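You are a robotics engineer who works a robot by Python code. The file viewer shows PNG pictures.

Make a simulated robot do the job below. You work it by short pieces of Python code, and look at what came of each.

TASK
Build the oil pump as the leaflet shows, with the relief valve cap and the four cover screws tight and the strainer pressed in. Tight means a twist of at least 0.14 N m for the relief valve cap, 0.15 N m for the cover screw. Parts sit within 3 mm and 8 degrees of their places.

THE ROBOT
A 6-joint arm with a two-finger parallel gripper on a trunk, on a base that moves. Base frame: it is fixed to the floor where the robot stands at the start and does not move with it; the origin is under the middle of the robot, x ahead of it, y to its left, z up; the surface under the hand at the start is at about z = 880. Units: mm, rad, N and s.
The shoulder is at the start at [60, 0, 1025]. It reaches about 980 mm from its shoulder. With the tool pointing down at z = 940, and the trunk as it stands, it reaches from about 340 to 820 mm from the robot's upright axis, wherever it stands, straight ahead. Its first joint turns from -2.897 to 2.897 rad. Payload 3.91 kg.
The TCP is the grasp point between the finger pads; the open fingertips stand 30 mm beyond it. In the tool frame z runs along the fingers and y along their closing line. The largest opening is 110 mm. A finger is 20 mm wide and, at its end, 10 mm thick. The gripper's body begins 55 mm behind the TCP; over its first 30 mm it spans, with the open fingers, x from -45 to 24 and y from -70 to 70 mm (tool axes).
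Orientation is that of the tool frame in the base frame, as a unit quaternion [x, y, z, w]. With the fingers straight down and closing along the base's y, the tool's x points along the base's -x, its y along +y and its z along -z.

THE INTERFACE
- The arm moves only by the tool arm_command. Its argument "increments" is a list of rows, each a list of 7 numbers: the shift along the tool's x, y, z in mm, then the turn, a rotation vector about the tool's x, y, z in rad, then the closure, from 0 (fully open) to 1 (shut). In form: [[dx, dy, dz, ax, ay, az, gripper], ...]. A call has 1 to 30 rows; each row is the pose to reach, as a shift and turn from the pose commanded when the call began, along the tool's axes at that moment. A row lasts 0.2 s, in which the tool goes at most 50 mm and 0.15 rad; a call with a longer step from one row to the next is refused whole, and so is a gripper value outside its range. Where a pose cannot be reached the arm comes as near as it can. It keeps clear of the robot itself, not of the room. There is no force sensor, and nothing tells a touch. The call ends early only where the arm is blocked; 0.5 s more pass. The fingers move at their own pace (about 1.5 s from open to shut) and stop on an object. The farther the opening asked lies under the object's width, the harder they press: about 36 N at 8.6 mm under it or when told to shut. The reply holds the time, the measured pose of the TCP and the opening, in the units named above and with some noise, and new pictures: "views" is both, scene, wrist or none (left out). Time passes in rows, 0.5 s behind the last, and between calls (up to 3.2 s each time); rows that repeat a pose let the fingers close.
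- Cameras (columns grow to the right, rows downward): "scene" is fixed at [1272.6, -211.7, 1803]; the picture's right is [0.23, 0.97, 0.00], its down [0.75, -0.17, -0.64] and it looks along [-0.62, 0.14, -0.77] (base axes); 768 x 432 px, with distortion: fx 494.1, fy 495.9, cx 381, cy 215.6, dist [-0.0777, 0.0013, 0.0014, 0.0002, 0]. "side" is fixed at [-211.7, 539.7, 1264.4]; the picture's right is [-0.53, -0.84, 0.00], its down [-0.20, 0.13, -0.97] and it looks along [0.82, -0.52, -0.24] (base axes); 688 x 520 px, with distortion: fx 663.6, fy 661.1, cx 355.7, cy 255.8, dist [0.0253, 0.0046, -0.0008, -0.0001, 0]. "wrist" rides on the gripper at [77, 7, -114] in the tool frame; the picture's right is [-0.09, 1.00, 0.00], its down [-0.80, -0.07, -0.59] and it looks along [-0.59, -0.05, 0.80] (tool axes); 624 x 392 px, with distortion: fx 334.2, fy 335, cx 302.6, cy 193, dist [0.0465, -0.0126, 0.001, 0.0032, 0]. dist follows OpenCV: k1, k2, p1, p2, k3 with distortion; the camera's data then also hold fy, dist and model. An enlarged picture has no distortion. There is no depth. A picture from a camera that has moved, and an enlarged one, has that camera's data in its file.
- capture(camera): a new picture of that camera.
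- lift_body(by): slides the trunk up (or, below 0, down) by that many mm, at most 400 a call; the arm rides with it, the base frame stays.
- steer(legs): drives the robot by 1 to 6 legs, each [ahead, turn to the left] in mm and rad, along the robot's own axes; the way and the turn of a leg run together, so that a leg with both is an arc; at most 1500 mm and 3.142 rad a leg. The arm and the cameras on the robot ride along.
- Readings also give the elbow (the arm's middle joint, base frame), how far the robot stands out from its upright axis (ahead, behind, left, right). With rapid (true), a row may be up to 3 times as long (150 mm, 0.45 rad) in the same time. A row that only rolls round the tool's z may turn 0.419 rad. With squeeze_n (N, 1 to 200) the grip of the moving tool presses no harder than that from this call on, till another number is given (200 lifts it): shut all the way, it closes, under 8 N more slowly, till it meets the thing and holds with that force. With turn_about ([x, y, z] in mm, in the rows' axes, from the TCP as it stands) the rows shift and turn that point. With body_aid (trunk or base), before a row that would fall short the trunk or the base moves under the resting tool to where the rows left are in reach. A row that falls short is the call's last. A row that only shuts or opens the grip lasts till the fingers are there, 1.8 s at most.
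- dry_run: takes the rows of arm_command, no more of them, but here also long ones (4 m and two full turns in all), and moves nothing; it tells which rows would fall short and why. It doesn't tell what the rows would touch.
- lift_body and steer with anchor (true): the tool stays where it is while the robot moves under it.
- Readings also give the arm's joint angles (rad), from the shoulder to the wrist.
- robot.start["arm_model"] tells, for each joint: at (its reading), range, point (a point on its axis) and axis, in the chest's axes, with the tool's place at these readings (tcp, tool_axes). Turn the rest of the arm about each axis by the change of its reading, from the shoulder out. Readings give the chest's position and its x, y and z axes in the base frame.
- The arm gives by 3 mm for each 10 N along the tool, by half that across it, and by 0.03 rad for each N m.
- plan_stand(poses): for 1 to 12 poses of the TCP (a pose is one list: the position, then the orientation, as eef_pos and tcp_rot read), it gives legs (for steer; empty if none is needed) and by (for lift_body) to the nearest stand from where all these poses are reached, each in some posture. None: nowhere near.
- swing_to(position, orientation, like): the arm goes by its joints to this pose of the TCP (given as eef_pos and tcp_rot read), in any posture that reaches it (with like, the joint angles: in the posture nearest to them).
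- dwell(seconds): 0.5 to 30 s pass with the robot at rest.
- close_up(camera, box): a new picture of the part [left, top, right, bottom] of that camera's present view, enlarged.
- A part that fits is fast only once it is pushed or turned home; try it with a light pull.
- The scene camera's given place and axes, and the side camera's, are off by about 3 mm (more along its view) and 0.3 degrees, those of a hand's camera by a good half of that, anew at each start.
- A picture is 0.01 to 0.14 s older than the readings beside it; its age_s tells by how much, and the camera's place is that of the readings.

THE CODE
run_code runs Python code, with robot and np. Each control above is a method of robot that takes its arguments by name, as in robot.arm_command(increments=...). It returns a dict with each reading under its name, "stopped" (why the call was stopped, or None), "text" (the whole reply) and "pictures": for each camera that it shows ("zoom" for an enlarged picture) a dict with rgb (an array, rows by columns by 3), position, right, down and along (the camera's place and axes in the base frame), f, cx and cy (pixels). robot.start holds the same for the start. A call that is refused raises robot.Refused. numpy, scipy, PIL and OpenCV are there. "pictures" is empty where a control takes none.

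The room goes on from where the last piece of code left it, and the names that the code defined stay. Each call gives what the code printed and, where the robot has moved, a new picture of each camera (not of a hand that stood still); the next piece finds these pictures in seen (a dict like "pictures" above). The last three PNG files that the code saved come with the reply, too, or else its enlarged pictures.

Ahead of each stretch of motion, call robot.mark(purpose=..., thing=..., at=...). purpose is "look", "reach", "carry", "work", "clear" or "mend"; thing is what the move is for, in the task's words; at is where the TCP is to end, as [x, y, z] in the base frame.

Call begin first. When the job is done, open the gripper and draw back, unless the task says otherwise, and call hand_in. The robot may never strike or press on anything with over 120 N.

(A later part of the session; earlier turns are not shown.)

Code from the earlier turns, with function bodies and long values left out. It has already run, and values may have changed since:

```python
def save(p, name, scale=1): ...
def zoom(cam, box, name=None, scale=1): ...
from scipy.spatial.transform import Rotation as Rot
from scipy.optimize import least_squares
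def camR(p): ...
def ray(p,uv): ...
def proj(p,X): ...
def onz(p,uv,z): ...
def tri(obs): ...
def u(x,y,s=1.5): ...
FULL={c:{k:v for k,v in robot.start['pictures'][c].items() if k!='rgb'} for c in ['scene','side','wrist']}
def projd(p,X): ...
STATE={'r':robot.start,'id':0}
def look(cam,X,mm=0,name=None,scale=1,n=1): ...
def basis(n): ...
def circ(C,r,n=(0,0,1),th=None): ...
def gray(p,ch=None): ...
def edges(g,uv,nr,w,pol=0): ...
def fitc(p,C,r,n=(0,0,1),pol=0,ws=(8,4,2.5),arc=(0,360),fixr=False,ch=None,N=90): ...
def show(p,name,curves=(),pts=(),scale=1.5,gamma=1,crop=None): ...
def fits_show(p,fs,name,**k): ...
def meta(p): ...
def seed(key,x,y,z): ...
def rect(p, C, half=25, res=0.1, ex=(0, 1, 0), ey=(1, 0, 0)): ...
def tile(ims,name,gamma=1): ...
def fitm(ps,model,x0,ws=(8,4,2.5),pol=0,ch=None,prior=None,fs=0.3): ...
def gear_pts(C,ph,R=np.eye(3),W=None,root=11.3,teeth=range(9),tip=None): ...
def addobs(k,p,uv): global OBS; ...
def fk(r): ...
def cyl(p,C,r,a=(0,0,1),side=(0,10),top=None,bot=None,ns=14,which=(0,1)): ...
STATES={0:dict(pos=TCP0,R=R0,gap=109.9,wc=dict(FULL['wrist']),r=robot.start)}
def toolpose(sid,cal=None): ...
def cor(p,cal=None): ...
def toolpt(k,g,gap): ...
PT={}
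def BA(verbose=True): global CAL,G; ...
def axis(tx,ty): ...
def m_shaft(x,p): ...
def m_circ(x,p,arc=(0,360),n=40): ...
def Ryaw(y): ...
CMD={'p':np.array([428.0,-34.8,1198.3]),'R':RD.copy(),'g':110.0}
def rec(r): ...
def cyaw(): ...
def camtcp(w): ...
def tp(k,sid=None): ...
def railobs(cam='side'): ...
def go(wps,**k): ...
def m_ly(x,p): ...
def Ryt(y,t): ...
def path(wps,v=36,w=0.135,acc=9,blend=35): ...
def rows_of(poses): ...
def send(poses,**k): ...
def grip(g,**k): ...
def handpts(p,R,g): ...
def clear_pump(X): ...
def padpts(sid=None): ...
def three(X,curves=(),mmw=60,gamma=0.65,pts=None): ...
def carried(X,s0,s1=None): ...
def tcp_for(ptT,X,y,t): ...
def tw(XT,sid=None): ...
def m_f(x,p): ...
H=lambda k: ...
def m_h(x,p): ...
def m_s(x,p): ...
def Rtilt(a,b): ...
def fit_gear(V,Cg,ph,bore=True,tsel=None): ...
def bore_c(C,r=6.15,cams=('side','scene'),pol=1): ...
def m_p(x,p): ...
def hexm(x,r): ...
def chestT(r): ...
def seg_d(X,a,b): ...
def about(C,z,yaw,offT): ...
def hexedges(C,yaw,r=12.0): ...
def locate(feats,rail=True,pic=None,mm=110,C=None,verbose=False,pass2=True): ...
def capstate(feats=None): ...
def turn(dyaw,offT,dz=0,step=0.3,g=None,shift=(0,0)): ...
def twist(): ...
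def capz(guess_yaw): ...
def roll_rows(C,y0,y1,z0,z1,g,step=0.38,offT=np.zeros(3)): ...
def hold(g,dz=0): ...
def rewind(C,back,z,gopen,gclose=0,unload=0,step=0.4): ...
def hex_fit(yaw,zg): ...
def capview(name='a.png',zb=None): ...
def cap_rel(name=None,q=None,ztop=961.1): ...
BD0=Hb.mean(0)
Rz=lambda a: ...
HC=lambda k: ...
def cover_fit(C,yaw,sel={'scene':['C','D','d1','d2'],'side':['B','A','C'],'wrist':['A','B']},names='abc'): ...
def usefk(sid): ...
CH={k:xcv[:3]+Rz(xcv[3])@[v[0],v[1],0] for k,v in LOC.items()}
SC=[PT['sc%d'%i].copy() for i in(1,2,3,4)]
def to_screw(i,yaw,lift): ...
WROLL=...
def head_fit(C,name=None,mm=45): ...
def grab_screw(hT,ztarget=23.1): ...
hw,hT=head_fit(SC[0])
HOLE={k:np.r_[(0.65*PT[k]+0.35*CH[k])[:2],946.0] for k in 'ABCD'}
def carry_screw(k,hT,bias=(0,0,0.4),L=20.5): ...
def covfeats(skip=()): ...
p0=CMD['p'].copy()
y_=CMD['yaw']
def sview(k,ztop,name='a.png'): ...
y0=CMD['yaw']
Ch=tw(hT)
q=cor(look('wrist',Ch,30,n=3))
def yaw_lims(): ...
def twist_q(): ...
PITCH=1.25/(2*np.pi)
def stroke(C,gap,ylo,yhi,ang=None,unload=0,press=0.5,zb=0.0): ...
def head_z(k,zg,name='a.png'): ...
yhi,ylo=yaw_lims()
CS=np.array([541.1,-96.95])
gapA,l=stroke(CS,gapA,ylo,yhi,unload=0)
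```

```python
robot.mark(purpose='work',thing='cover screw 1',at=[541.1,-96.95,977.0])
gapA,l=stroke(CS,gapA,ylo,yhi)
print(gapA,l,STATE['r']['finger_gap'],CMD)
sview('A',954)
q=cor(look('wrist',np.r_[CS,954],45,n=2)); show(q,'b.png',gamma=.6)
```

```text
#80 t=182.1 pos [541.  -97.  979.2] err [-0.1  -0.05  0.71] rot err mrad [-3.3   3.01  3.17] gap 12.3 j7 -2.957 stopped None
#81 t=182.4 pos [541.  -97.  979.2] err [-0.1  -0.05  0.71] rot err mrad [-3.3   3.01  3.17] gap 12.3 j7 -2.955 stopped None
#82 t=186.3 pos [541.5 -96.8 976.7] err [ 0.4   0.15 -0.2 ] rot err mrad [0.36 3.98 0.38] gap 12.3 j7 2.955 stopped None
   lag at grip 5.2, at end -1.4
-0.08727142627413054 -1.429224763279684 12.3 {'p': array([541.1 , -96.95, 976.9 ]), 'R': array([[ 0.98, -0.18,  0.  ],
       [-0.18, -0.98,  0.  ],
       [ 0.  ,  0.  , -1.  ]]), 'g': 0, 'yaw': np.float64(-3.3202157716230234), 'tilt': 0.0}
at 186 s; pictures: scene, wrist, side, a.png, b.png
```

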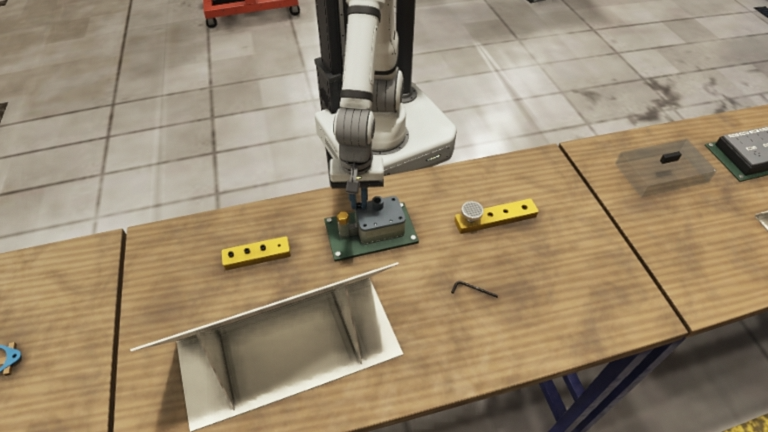

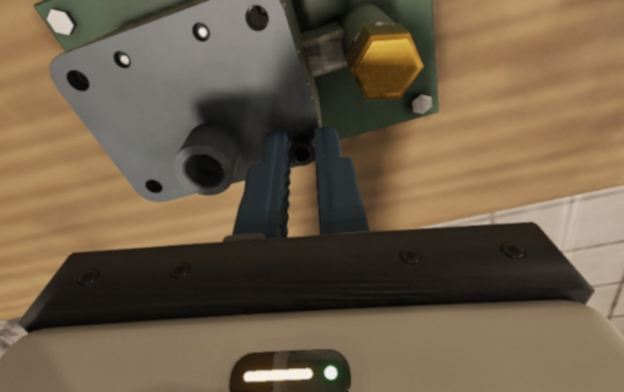

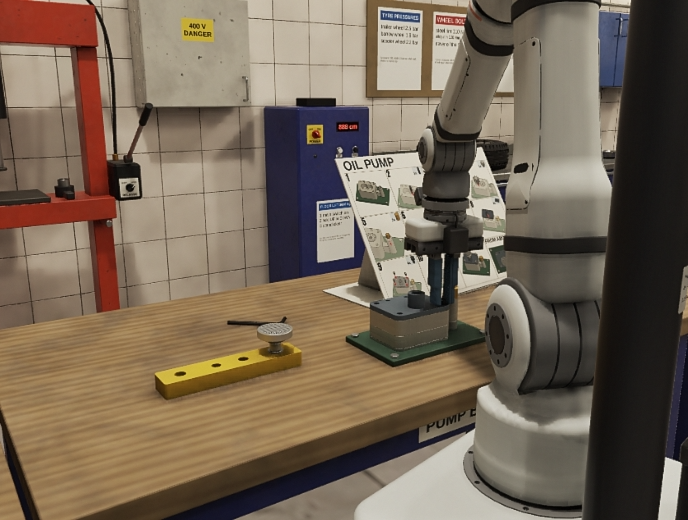

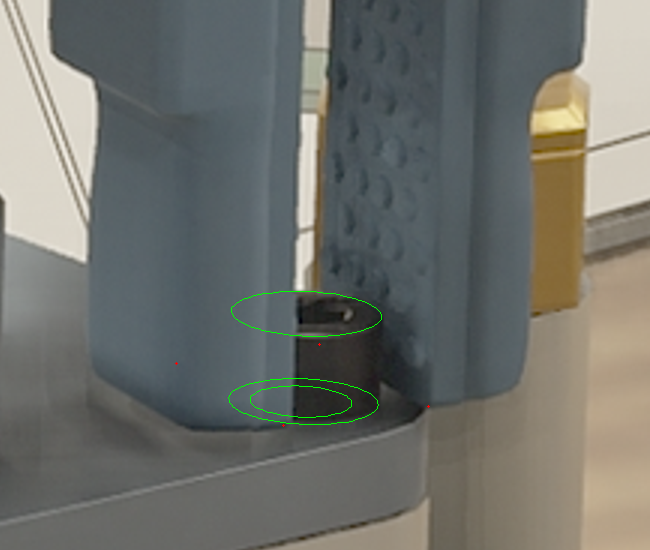

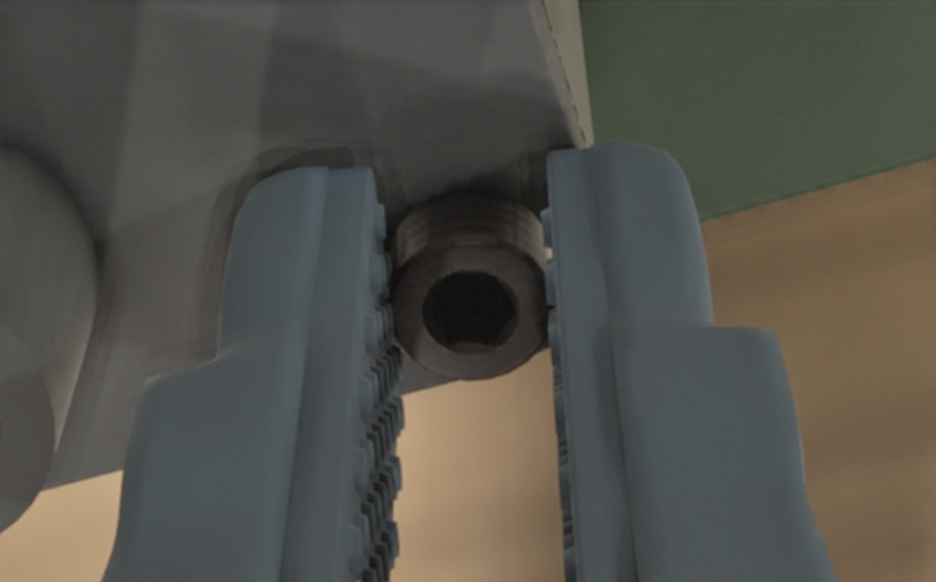

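```python
def sock(C,n=2):
    q=cor(look('wrist',np.r_[C[:2],954],20,n=n)); uv=proj(q,np.r_[C[:2],954]); u,v=int(uv[0]),int(uv[1])
    return q['rgb'][max(0,v-90):v+90,max(0,u-90):u+90]
import cv2
def tilez(ims,name,s=2,gamma=.45): tile([cv2.resize(np.asarray(i,float),None,fx=s,fy=s,interpolation=cv2.INTER_CUBIC) for i in ims],name,gamma)
zS=977.4
send(rewind(CS,yhi-CMD['yaw'],zS,21,0)); 
if STATE['r']['finger_gap']>12.6: grip(0)
print('lag',twist_q()); S=[sock(CS)]
send(roll_rows(CS,yhi,yhi-1.3,zS,zS-0.3,0,0.33)); print('lag',twist_q()); S.append(sock(CS))
tilez(S,'a.png')
```

```text
#83 t=191.0 pos [541.2 -96.6 976.6] err [ 0.1   0.35 -0.8 ] rot err mrad [-3.01 -3.3   3.17] gap 11.7 j7 -2.957 stopped None
lag 3.7373180027251336
#84 t=192.4 pos [541.5 -96.5 976.4] err [ 0.4   0.45 -0.7 ] rot err mrad [-2.8   0.4   1.62] gap 11.8 j7 -1.653 stopped None
lag 1.1797964936111012
at 192 s; pictures: scene, wrist, side, a.png
```

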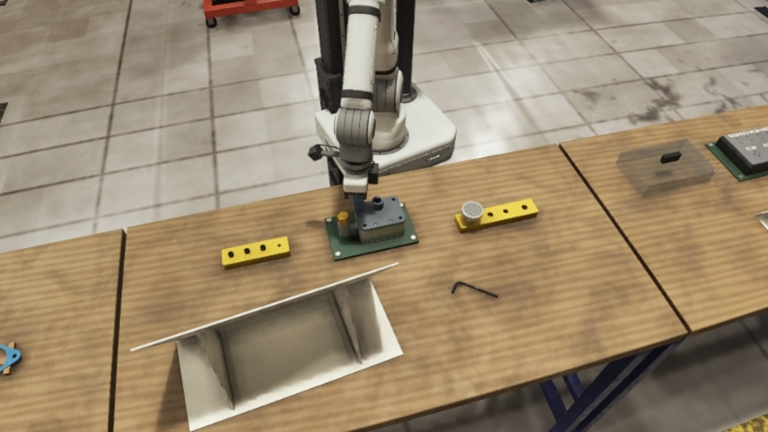

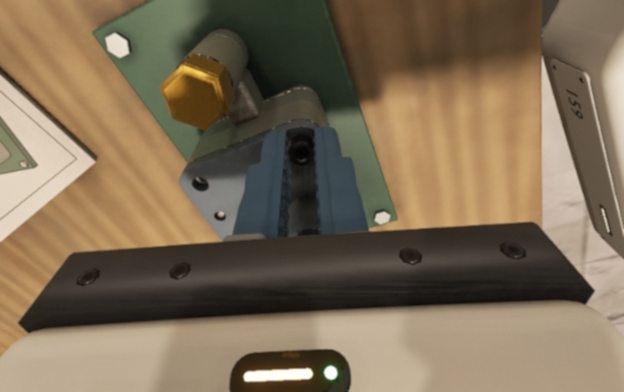

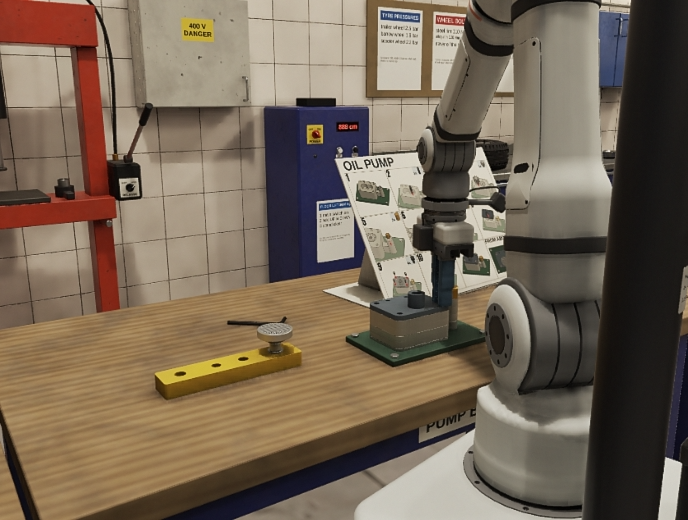

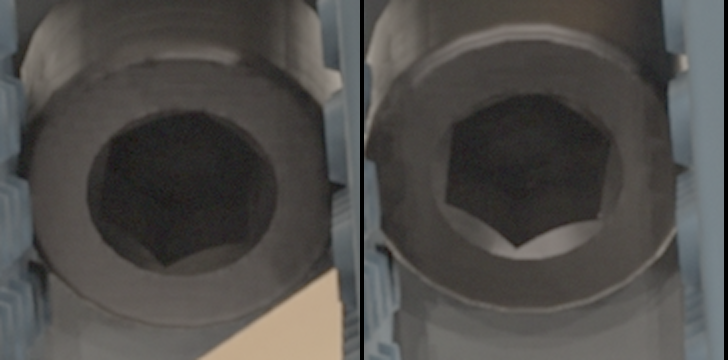

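```python
def turn_on(C,ang,dz):
    y=CMD['yaw']; z=CMD['p'][2]
    send(roll_rows(C,y,y-ang,z,z-dz,0,0.33)); l=twist_q(); print('   lag %.1f yaw %.2f'%(l,CMD['yaw'])); return l
for i in range(3):
    l=turn_on(CS,1.3,0.1); S.append(sock(CS))
    if l>8: break
tilez(S[1:],'a.png')
```

```text
#85 t=193.9 pos [541.  -96.7 976.3] err [-0.1   0.25 -0.7 ] rot err mrad [-3.99  2.02  4.22] gap 11.7 j7 -0.353 stopped None
   lag 1.2 yaw -0.01
#86 t=195.2 pos [540.6 -97.8 975.9] err [-0.5  -0.85 -1.  ] rot err mrad [-4.76  3.66  4.8 ] gap 12.0 j7 0.946 stopped None
   lag 5.6 yaw -1.31
#87 t=197.0 pos [540.3 -97.8 977.3] err [-0.8  -0.85  0.5 ] rot err mrad [-0.53  1.93 -3.08] gap 11.9 j7 2.25 stopped None
   lag -2.8 yaw -2.61
at 197 s; pictures: scene, wrist, side, a.png
```

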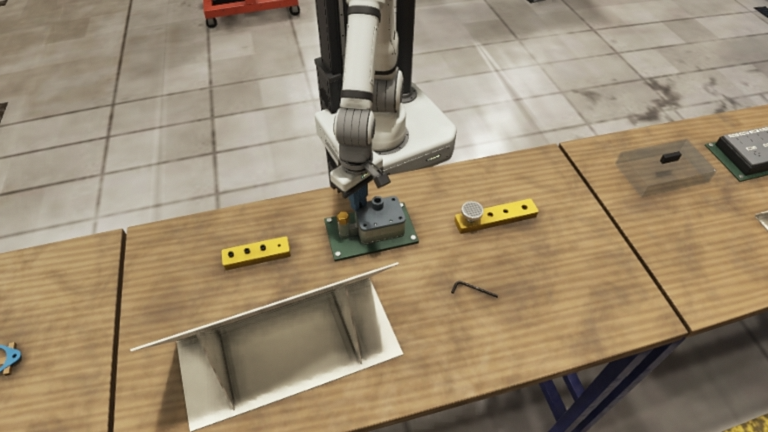

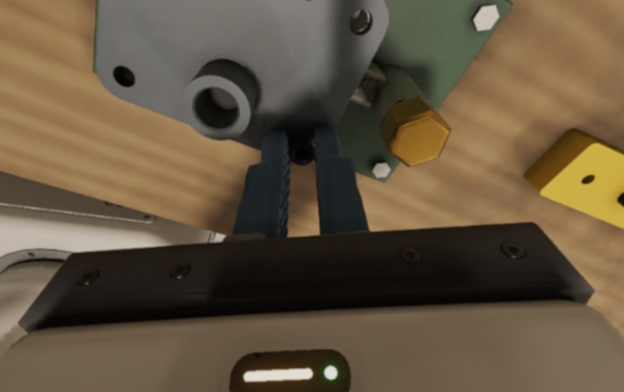

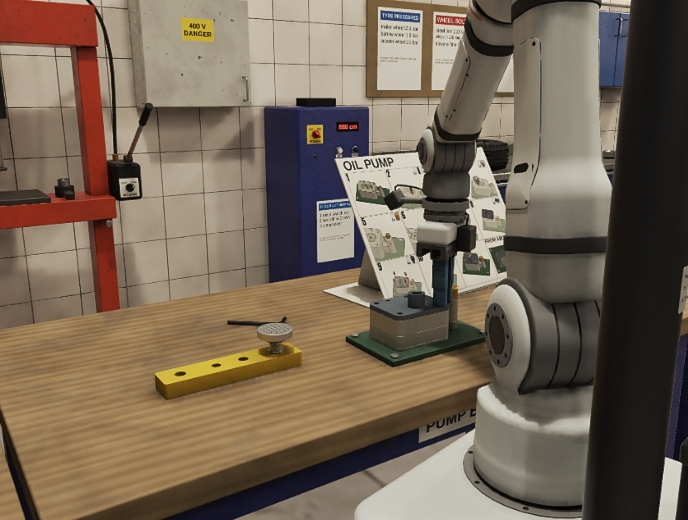

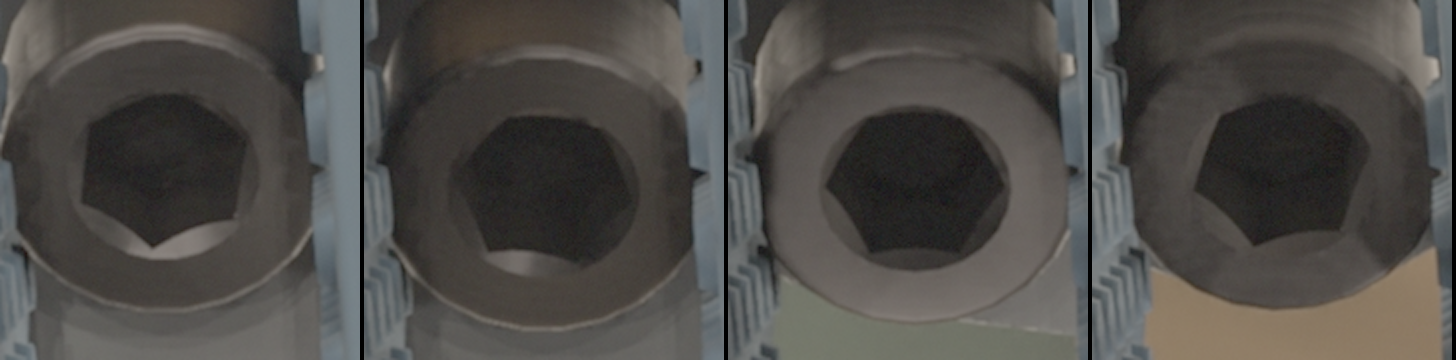

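```python
def jread(n=6):
    J=[];Y=[]
    for i in range(n):
        r=robot.capture(camera='wrist')
        if 'joint angles' not in r: print(r.keys()); return None
        J.append(r['joint angles']); Y.append(Rot.from_matrix(fk(r)[:3,:3]@CMD['R'].T).as_rotvec()[2]*1e3)
    return np.array(J),np.array(Y)
o=jread(5)
if o: 
    np.set_printoptions(precision=4,suppress=True); print(o[0]); print(o[1]); np.set_printoptions(precision=2,suppress=True)
print(STATE['r']['text'])
print(STATES[STATE['id']].keys())
```

```text
dict_keys(['stopped', 'text', 'taken', 'pictures'])
t: 197.0
eef_pos: [540.3, -97.8, 977.3]
tcp_rot: [0.965, 0.261, -0.001, 0.0]
finger_gap: 11.9
joint angles: [0.621, 0.049, 0.0, 2.33, -0.005, 0.764, 2.25]
elbow: [276.8, 3.8, 1423.5]
joints allow a turn about the tool's z of: [0.698, -5.236]
trunk travel left (down, up): [-450.0, 160.0]
robot x, y, heading: [166.7, 10.5, 0.259]
stands out: [438.0, 260.0, 263.0, 263.0]
chest position: [164.6, 8.8, 1024.8]
chest axes: [[0.9678, 0.2517, -0.0001], [-0.2517, 0.9678, 0.0001], [0.0001, 0.0, 1.0]]
dict_keys(['pos', 'R', 'gap', 'r', 'cmd', 'read'])
at 197 s; pictures: none, as the robot has not moved
```

```python
for k in range(44,STATE['id']+1):
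    s=STATES[k]; r=s['r']; c=s['cmd']
    if 'joint angles' not in r: continue
    F=fk(r); e=Rot.from_matrix(F[:3,:3]@c['R'].T).as_rotvec()*1e3; e2=Rot.from_matrix(Rot.from_quat(r['tcp_rot']).as_matrix()@c['R'].T).as_rotvec()*1e3
    print(k,'t',r['t'],'cmd',c['p'],'yaw %.3f'%c['yaw'],'g',c['g'],'gap',r['finger_gap'],'fk-cmd',F[:3,3]-c['p'],'lag fk %.1f read %.1f'%(e[2],e2[2]),'j',r['joint angles'][0],r['joint angles'][4],r['joint angles'][6])
```

```text
44 t 84.0 cmd [ 576.45 -125.05 1023.  ] yaw -0.150 g 38.0 gap 37.9 fk-cmd [ 0.53 -0.14  0.8 ] lag fk 0.9 read 1.8 j 0.237 -0.002 -0.087
45 t 86.1 cmd [ 753.28   32.84 1023.  ] yaw 0.104 g 38.0 gap 37.9 fk-cmd [ 0.54  0.   -0.02] lag fk 0.9 read -0.4 j 0.237 -0.002 -0.087
46 t 89.0 cmd [937.38 -31.68 938.  ] yaw -0.458 g 38.0 gap 37.9 fk-cmd [ 1.2  -1.32  0.28] lag fk 4.9 read 4.4 j 0.332 -0.005 0.377
47 t 90.8 cmd [935.11 -30.32 915.7 ] yaw -0.462 g 36.0 gap 36.7 fk-cmd [ 0.8   0.4  -0.08] lag fk 1.1 read 0.2 j 0.328 -0.005 0.389
48 t 91.3 cmd [935.11 -30.32 915.7 ] yaw -0.462 g 0 gap 23.6 fk-cmd [ 1.08  0.39 -0.62] lag fk 1.1 read 0.2 j 0.328 -0.005 0.389
49 t 97.8 cmd [ 571.09 -140.22  994.2 ] yaw 2.400 g 0.0 gap 23.6 fk-cmd [ 0.94 -0.28 -0.22] lag fk 0.4 read -1.2 j 0.693 -0.002 -2.838
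50 t 99.0 cmd [ 569.74 -140.17  982.2 ] yaw 2.400 g 0.0 gap 23.6 fk-cmd [ 1.05 -0.87  0.97] lag fk -0.5 read -1.2 j 0.696 -0.002 -2.84
51 t 99.6 cmd [ 569.74 -140.02  979.2 ] yaw 2.400 g 0.0 gap 23.6 fk-cmd [ 0.85 -0.68  3.01] lag fk -0.9 read -1.2 j 0.696 0.0 -2.841
52 t 102.2 cmd [ 568.88 -139.34  978.45] yaw -0.600 g 0.0 gap 23.6 fk-cmd [ 1.68 -0.52  2.7 ] lag fk 2.2 read 3.3 j 0.693 -0.003 0.161
53 t 104.4 cmd [ 569.88 -139.74  978.15] yaw -3.300 g 0.0 gap 23.6 fk-cmd [ 1.47 -0.94  3.  ] lag fk -0.1 read 0.3 j 0.696 0.002 2.857
54 t 109.0 cmd [ 569.34 -139.65  980.6 ] yaw 1.936 g 0 gap 23.6 fk-cmd [ 0.76 -0.7  -0.  ] lag fk 0.5 read 4.6 j 0.695 -0.003 -2.375
55 t 112.8 cmd [ 569.34 -139.65  978.9 ] yaw -3.300 g 0 gap 23.6 fk-cmd [ 1.47 -0.95  0.67] lag fk -1.2 read -1.7 j 0.695 -0.002 2.862
56 t 117.4 cmd [ 569.34 -139.65  979.2 ] yaw 1.936 g 0 gap 23.6 fk-cmd [ 1.52 -0.61  0.73] lag fk 5.4 read 7.4 j 0.695 0.0 -2.382
57 t 119.9 cmd [ 569.34 -139.65  978.2 ] yaw -1.206 g 0 gap 23.6 fk-cmd [ 1.45 -0.69  0.51] lag fk -1.4 read -4.2 j 0.696 0.002 0.764
58 t 121.8 cmd [ 569.34 -139.65  977.7 ] yaw -3.300 g 0 gap 23.6 fk-cmd [ 0.65 -0.63  0.19] lag fk -0.6 read 0.3 j 0.696 0.0 2.859
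59 t 126.3 cmd [ 569.34 -139.65  978.  ] yaw 1.936 g 0 gap 23.6 fk-cmd [ 1.18 -0.46  0.38] lag fk 4.4 read 4.6 j 0.695 0.0 -2.381
60 t 128.5 cmd [ 569.34 -139.65  977.4 ] yaw -0.464 g 0 gap 23.6 fk-cmd [ 2.26 -1.03  0.89] lag fk 4.0 read 4.1 j 0.696 0.002 0.017
61 t 129.1 cmd [ 569.34 -139.65  977.36] yaw -0.664 g 0 gap 23.6 fk-cmd [ 1.63 -0.53  0.19] lag fk 14.3 read 14.8 j 0.696 0.003 0.206
62 t 129.8 cmd [ 569.34 -139.65  977.36] yaw -0.724 g 0 gap 23.6 fk-cmd [ 1.84 -0.83  0.35] lag fk 14.0 read 13.5 j 0.696 0.002 0.267
63 t 130.4 cmd [ 569.34 -139.65  977.36] yaw -0.864 g 0 gap 24.0 fk-cmd [ 0.62 -0.12  0.04] lag fk 28.0 read 25.3 j 0.696 0.002 0.393
64 t 131.2 cmd [ 571.34 -138.95  977.66] yaw -0.764 g 38 gap 38.3 fk-cmd [-0.91 -1.28  0.04] lag fk 3.0 read 1.5 j 0.696 0.002 0.318
65 t 136.3 cmd [717.93 315.63 921.  ] yaw 0.371 g 40.0 gap 39.4 fk-cmd [-1.58 -1.1  -0.82] lag fk -2.5 read 1.1 j -0.279 -0.005 0.168
66 t 137.1 cmd [718.23 315.03 921.3 ] yaw 0.371 g 0 gap 25.5 fk-cmd [-2.18 -0.93 -0.68] lag fk -0.7 read 1.1 j -0.278 -0.003 0.164
67 t 141.9 cmd [551.88 -55.6  986.5 ] yaw 0.033 g 0.0 gap 25.6 fk-cmd [-1.68 -1.53  0.81] lag fk 4.5 read 3.2 j 0.494 -0.007 -0.272
68 t 143.4 cmd [552.43 -55.05 976.5 ] yaw 0.024 g 0 gap 25.6 fk-cmd [-2.   -1.86  1.83] lag fk 3.7 read 3.7 j 0.494 -0.005 -0.264
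69 t 144.2 cmd [552.43 -55.05 977.7 ] yaw 0.024 g 40 gap 40.6 fk-cmd [-1.43 -1.37 -0.16] lag fk 3.7 read 3.7 j 0.492 -0.005 -0.262
70 t 148.9 cmd [ 576.55 -290.91  933.2 ] yaw 1.900 g 23.0 gap 23.5 fk-cmd [-0.24 -1.55  0.5 ] lag fk 4.4 read 1.8 j 0.984 0.0 -2.634
71 t 149.8 cmd [ 576.32 -290.71  932.51] yaw 1.900 g 0 gap 11.5 fk-cmd [-0.3  -1.47  0.74] lag fk 4.4 read 1.8 j 0.984 0.0 -2.634
72 t 151.2 cmd [ 576.32 -290.71  962.51] yaw 1.900 g 0.0 gap 11.5 fk-cmd [-0.33 -1.33  0.7 ] lag fk 4.4 read 1.8 j 0.984 0.0 -2.634
73 t 154.8 cmd [541.59 -97.22 991.63] yaw 2.470 g 0.0 gap 11.5 fk-cmd [-0.89 -1.41 -0.48] lag fk -3.2 read -5.4 j 0.62 -0.005 -2.829
74 t 156.2 cmd [541.59 -97.17 979.63] yaw 2.470 g 0 gap 11.5 fk-cmd [-0.92 -1.26  2.61] lag fk -4.5 read -5.4 j 0.62 -0.003 -2.829
75 t 159.9 cmd [541.82 -96.94 978.83] yaw -3.230 g 0 gap 11.5 fk-cmd [-1.8  -1.37  1.4 ] lag fk -4.2 read -5.6 j 0.621 -0.002 2.869
76 t 164.8 cmd [541.1  -96.95 980.84] yaw 2.590 g 0 gap 12.0 fk-cmd [-0.71 -1.57  0.49] lag fk 1.1 read 3.2 j 0.62 -0.005 -2.953
77 t 168.6 cmd [541.1  -96.95 979.16] yaw -3.320 g 0 gap 12.0 fk-cmd [-0.9  -1.39  0.96] lag fk -1.6 read 0.4 j 0.623 0.003 2.951
78 t 173.4 cmd [541.1  -96.95 979.66] yaw 2.590 g 0 gap 11.5 fk-cmd [-0.8  -1.27  0.47] lag fk 3.0 read 3.2 j 0.621 -0.002 -2.958
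79 t 177.2 cmd [541.1  -96.95 977.99] yaw -3.320 g 0 gap 11.5 fk-cmd [-1.06 -1.28  0.43] lag fk -0.6 read 2.4 j 0.623 0.003 2.95
80 t 182.1 cmd [541.1  -96.95 978.49] yaw 2.590 g 0 gap 12.3 fk-cmd [-1.21 -1.46  0.01] lag fk 5.2 read 3.2 j 0.62 -0.005 -2.957
81 t 182.4 cmd [541.1  -96.95 978.49] yaw 2.590 g 0 gap 12.3 fk-cmd [-1.21 -1.46  0.01] lag fk 3.2 read 3.2 j 0.62 -0.005 -2.955
82 t 186.3 cmd [541.1  -96.95 976.9 ] yaw -3.320 g 0 gap 12.3 fk-cmd [-1.06 -1.02  0.33] lag fk -1.4 read 0.4 j 0.621 0.0 2.955
83 t 191.0 cmd [541.1  -96.95 977.4 ] yaw 2.590 g 0 gap 11.7 fk-cmd [-1.56 -0.89 -0.37] lag fk 3.7 read 3.2 j 0.62 -0.003 -2.957
84 t 192.4 cmd [541.1  -96.95 977.1 ] yaw 1.290 g 0 gap 11.8 fk-cmd [-0.48 -1.64 -0.16] lag fk 1.2 read 1.6 j 0.62 -0.005 -1.653
85 t 193.9 cmd [541.1  -96.95 977.  ] yaw -0.010 g 0 gap 11.7 fk-cmd [-1.12 -1.33 -0.04] lag fk 1.2 read 4.2 j 0.62 -0.005 -0.353
86 t 195.2 cmd [541.1  -96.95 976.9 ] yaw -1.310 g 0 gap 12.0 fk-cmd [-0.96 -1.06  0.14] lag fk 5.6 read 4.8 j 0.618 -0.007 0.946
87 t 197.0 cmd [541.1  -96.95 976.8 ] yaw -2.610 g 0 gap 11.9 fk-cmd [-1.31 -1.73 -0.58] lag fk -2.8 read -3.1 j 0.621 -0.005 2.25
at 197 s; pictures: none, as the robot has not moved
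```

```python
robot.mark(purpose='work',thing='cover screw 1 (light pull to try it)',at=[541.1,-96.95,987.8])
z0=fk(STATE['r'])[2,3]; p0=CMD['p'].copy()
q0=cor(look('side',np.r_[CS,965],n=2))
send([hold(0,3),hold(0,7),hold(0,11)])
z1=fk(STATE['r'])[2,3]; print('rose',z1-z0,'of 11; force about',(11-(z1-z0))/0.3)
q1=look('side',np.r_[CS,965],n=2)
tile([q0['rgb'][100:420,200:520],q1['rgb'][100:420,200:520]],'a.png',0.6)
show(cor(look('wrist',np.r_[CS,954],45,n=1)),'b.png',gamma=.6)
```

```text
#88 t=198.8 pos [540.8 -96.6 986.6] err [-0.3   0.35 -1.2 ] rot err mrad [-2.46  1.4  -1.15] gap 0.0 j7 2.25 stopped None
rose 11.263828097280339 of 11; force about -0.8794269909344621
at 199 s; pictures: scene, wrist, side, a.png, b.png
```

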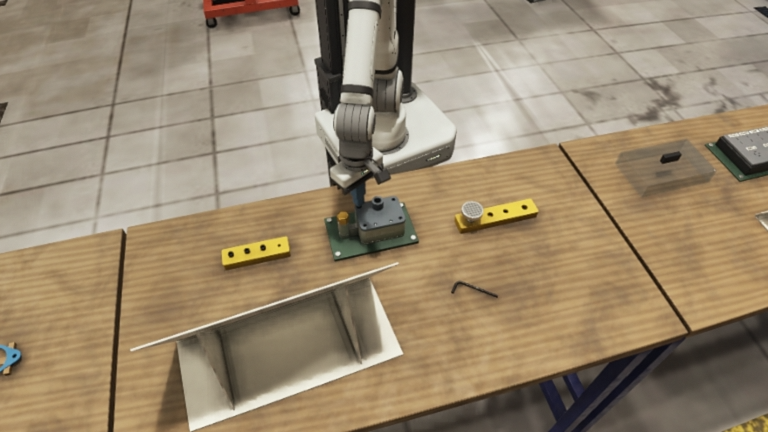

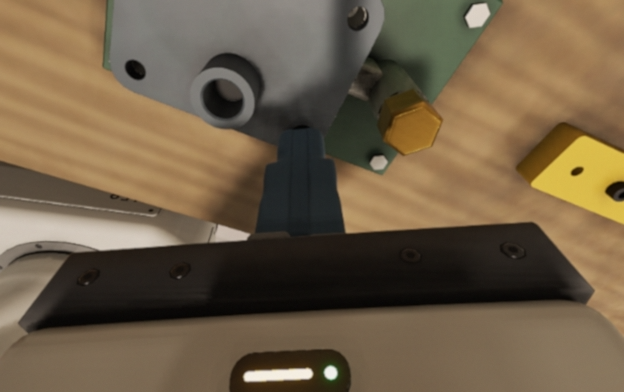

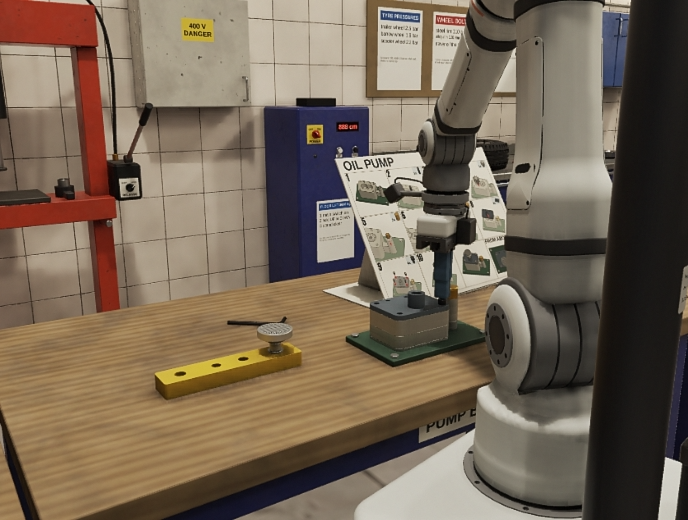

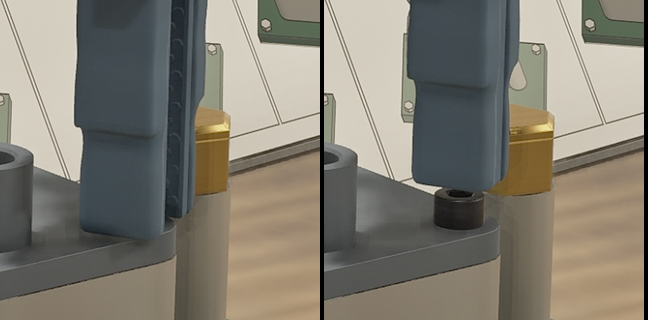

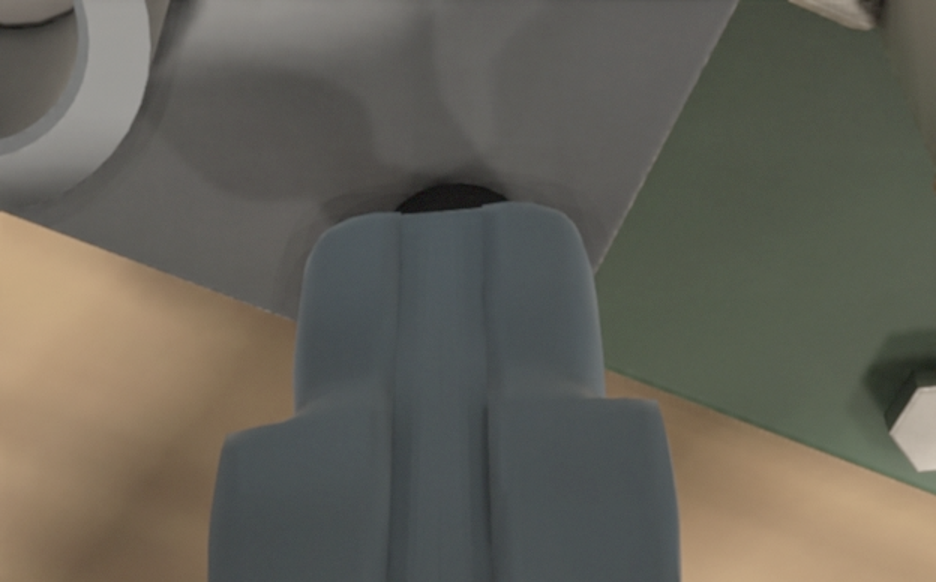

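```python
K0=onz(FULL['scene'],(475,290),883); print(K0)
a=look('scene',K0,0,n=3); show(a,'a.png',gamma=.8,scale=1.5)
b=look('side',K0,0,n=3); show(b,'b.png',gamma=.8,scale=1.5)
c=zoom('side',[335,140,520,310]); show(c,'c.png',scale=1.6)
import os; print(sorted(os.listdir('.')))
```

```text
[774.45 111.25 883.  ]
['.link', '.mark', '.new', '.shown', 'a.png', 'b.png', 'c.png', 'd.png', 'now.json', 'pics', 'printed.txt']
at 199 s; pictures: a.png, b.png, c.png
```

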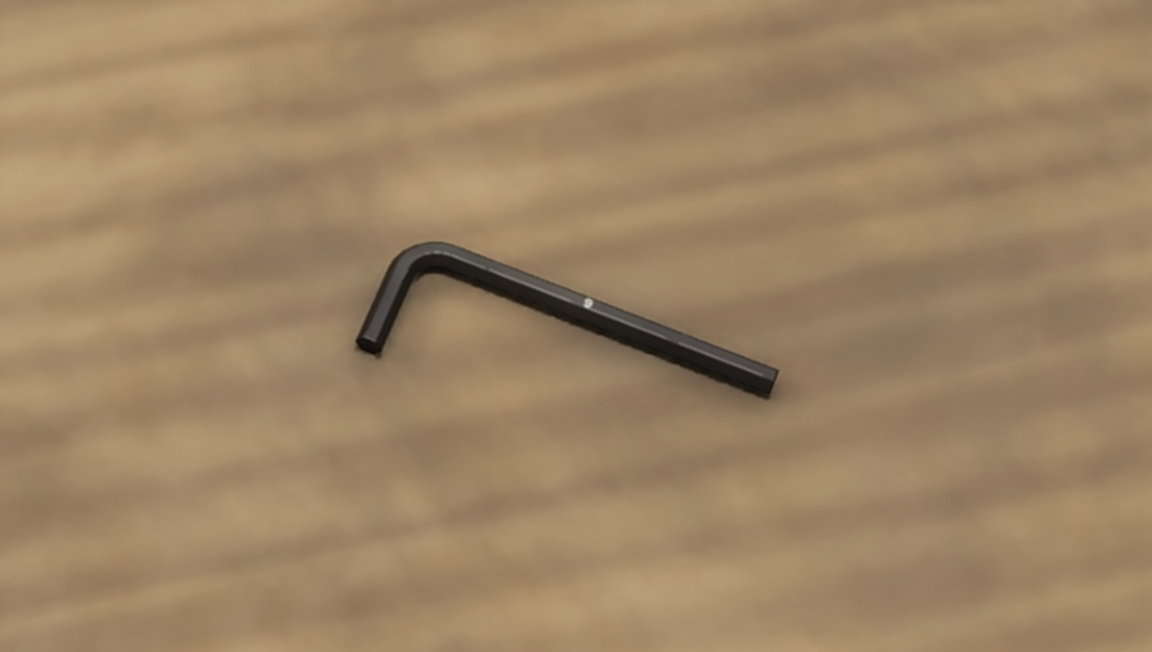

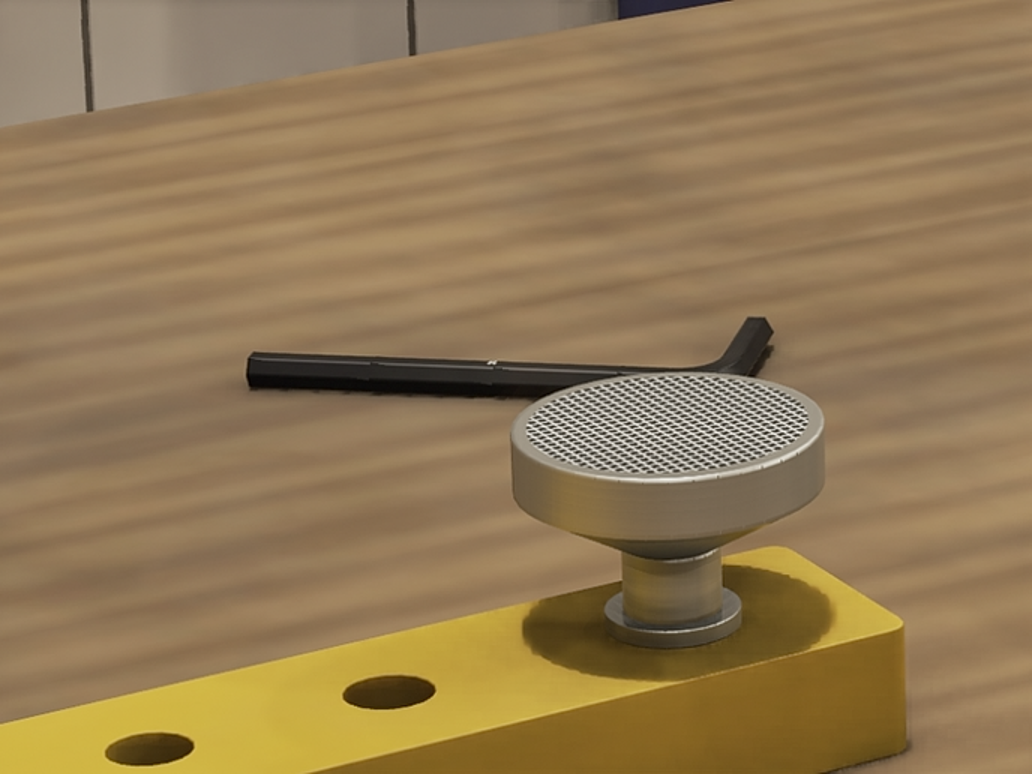

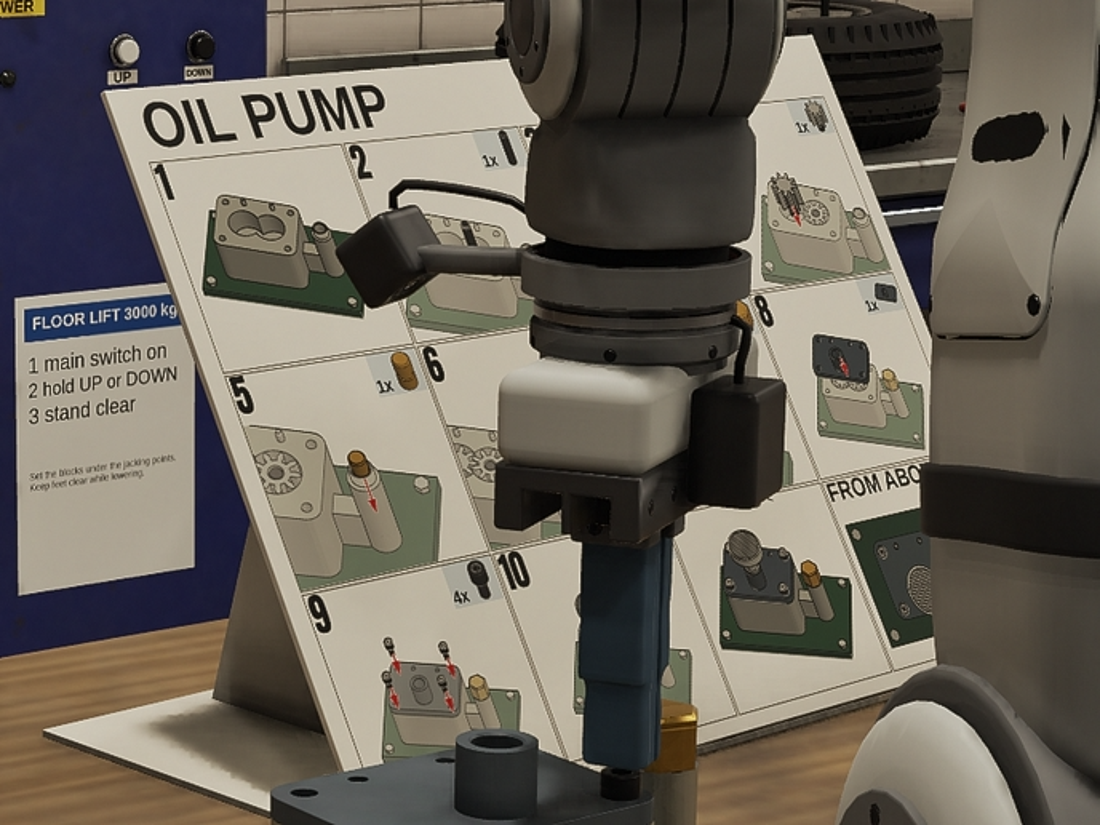

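```python
pp=to_screw(1,-0.5,1010); print(len(pp))
d=robot.dry_run(increments=rows_of(pp[:30])); print(d['text'][:300])
send(pp)
hw,hT=head_fit(SC[1],'a.png')
```

```text
24
every row is in reach
#89 t=204.6 pos [ 576.7 -327.5  933.1] err [-1.04 -0.61 -0.1 ] rot err mrad [0.49 1.94 0.83] gap 22.8 j7 -0.283 stopped None
head [ 578.21 -327.65] rms 0.42 in tool [ 0.12  0.08 24.83]
at 205 s; pictures: scene, wrist, side, a.png
```

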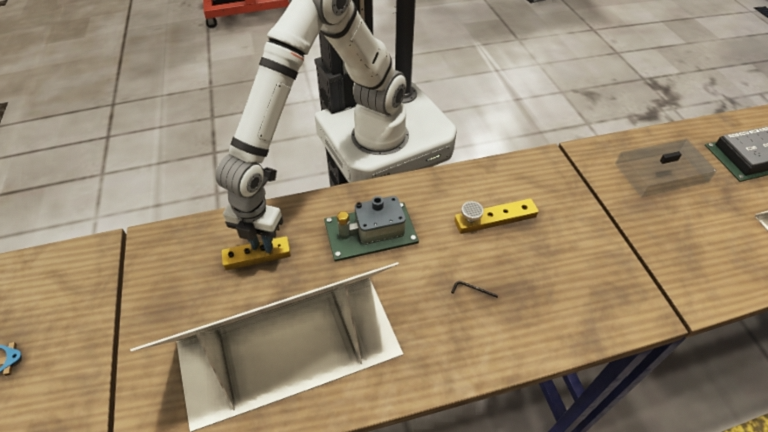

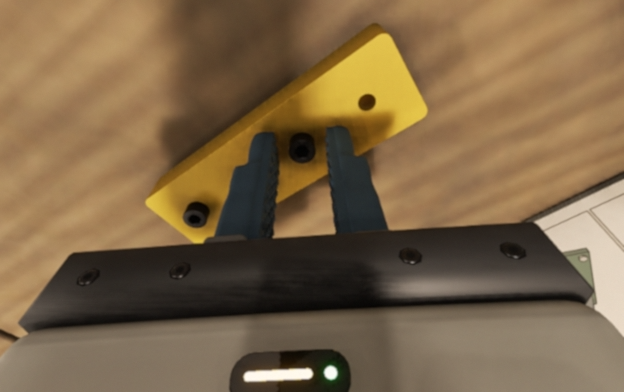

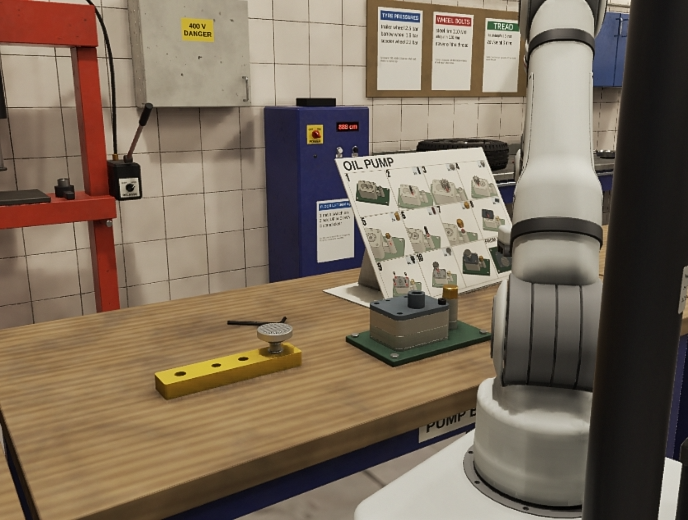

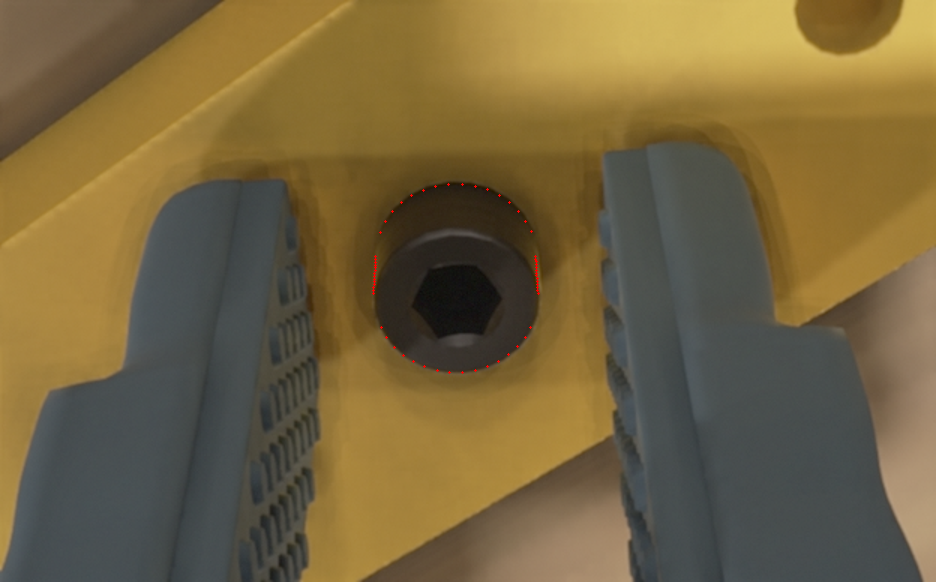

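```python
def rack_height(i,j):
    """distance between head i (or empty hole) and head j on the assumed planes -> height error"""
    def one(k):
        if k<i:
            C=np.r_[SC[k][:2],902.1]; q=cor(look('wrist',C,30)); f=fitc(q,C,4.2,pol=1,ws=(24,8,3,2)); return f['C'],q
        q=cor(look('wrist',SC[k],30))
        m=lambda x,p: cyl(p,[x[0],x[1],910.1],6.45,side=(1,7),top=(0.3,6.25),bot=(8,6.45))
        x,rms,e=fitm([q],m,SC[k][:2],pol=1,ws=(24,8,3,2),ch=(1,0,0)); return np.r_[x,910.1],q
    P=[one(k) for k in j]; c=P[0][1]['position']
    def f(d): return np.concatenate([(p+(p-c)*d[2]/(c[2]-p[2]))[:2]+d[:2]-np.array(SC[k][:2]) for (p,_),k in zip(P,j)])
    o=least_squares(f,[0,0,0]); print('tool is off the fk pose by',o.x,'res',o.fun); return o.x
print(SC, STATES[STATE['id']]['pos'], fk(STATE['r'])[:3,3])
d=rack_height(1,[0,1,2])
```

```text
[array([ 576.55, -290.91,  910.11]), array([ 577.74, -326.89,  910.11]), array([ 578.92, -362.85,  910.11]), array([ 580.12, -398.83,  910.11])] [ 578.31 -327.76  934.94] [ 577.21 -329.06  934.74]
tool is off the fk pose by [-0.3   0.81  1.66] res [ 0.69  0.25  1.05 -0.49 -1.74  0.24]
at 205 s; pictures: 697_zoom.png, 699_zoom.png, 701_zoom.png
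```

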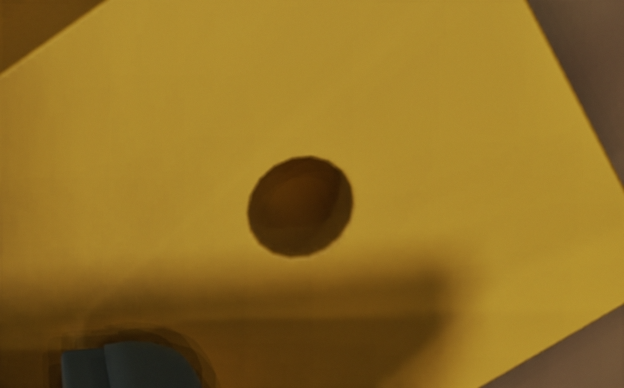

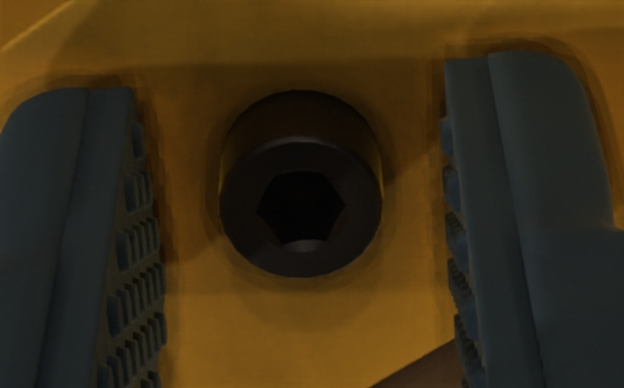

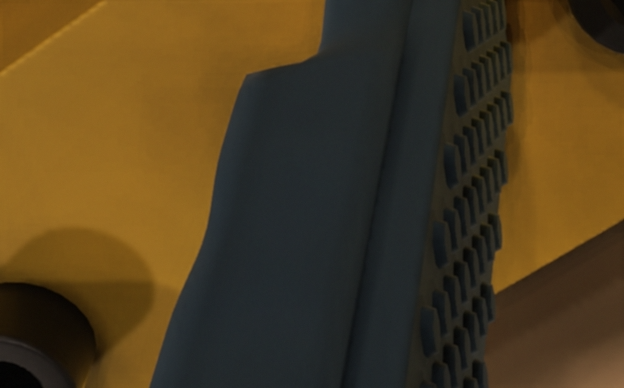

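```python
d=rack_height(1,[0,1,3]); save(seen['wrist'],'a.png') if 'wrist' in seen else None
```

```text
tool is off the fk pose by [ 0.06  0.43 -1.05] res [-0.14  0.    0.12 -0.01  0.02  0.01]
at 205 s; pictures: a.png
```

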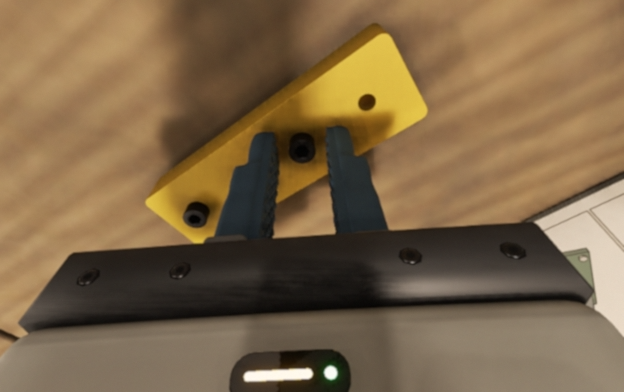

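```python
STATES[STATE['id']]['pos']=STATES[STATE['id']]['pos']+d; off=d.copy()
hw,hT=head_fit(SC[1]); grab_screw(hT)
STATES[STATE['id']]['pos']=STATES[STATE['id']]['pos']+off
hw,hT=head_fit(SC[1])
def lift_carry(k,hT,yaw,bias=(0,0,0.4),L=20.5):
    e=about(HOLE[k],946+2.2+L+hT[2],yaw,hT)-np.array(bias); y0=CMD['yaw']; p=CMD['p']
    robot.mark(purpose='carry',thing='cover screw',at=[float(v) for v in e])
    return path([(p+[0,0,34],y0,0,7),(np.r_[p[:2]+[-1,14],1018],y0+0.2*(yaw-y0),0,22),(np.r_[e[:2]+[0,-4],1022],yaw-0.05,0,30),(e,yaw,0,7)],blend=16,w=WROLL)
assert 11<STATE['r']['finger_gap']<13.2 and abs(hT[0])<1.2
pp=lift_carry('C',hT,1.5); print(len(pp)); send(pp)
locate(covfeats(('A','C')),C=(HOLE['C']+BD0+[0,0,8])/2,mm=120)
print('head over hole',tw(hT)-HOLE['C'])
sview('C',tw(hT)[2])
```

```text
head [ 577.71 -326.88] rms 0.40 in tool [ 0.77  0.12 23.78]
#90 t=205.3 pos [ 578.  -328.   932.5] err [ 0.76 -1.49 -0.02] rot err mrad [0.49 1.94 0.83] gap 12.3 j7 -0.283 stopped None
head [ 576.67 -326.01] rms 0.42 in tool [ 1.34  0.14 21.64]
Traceback (most recent call last):
  File "code96", line 9, in <module>
    assert 11<STATE['r']['finger_gap']<13.2 and abs(hT[0])<1.2
           ^^^^^^^^^^^^^^^^^^^^^^^^^^^^^^^^^^^^^^^^^^^^^^^^^^^
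AssertionError
at 205 s; pictures: scene, wrist, side, 710_zoom.png, 713_zoom.png, 714_zoom.png
```

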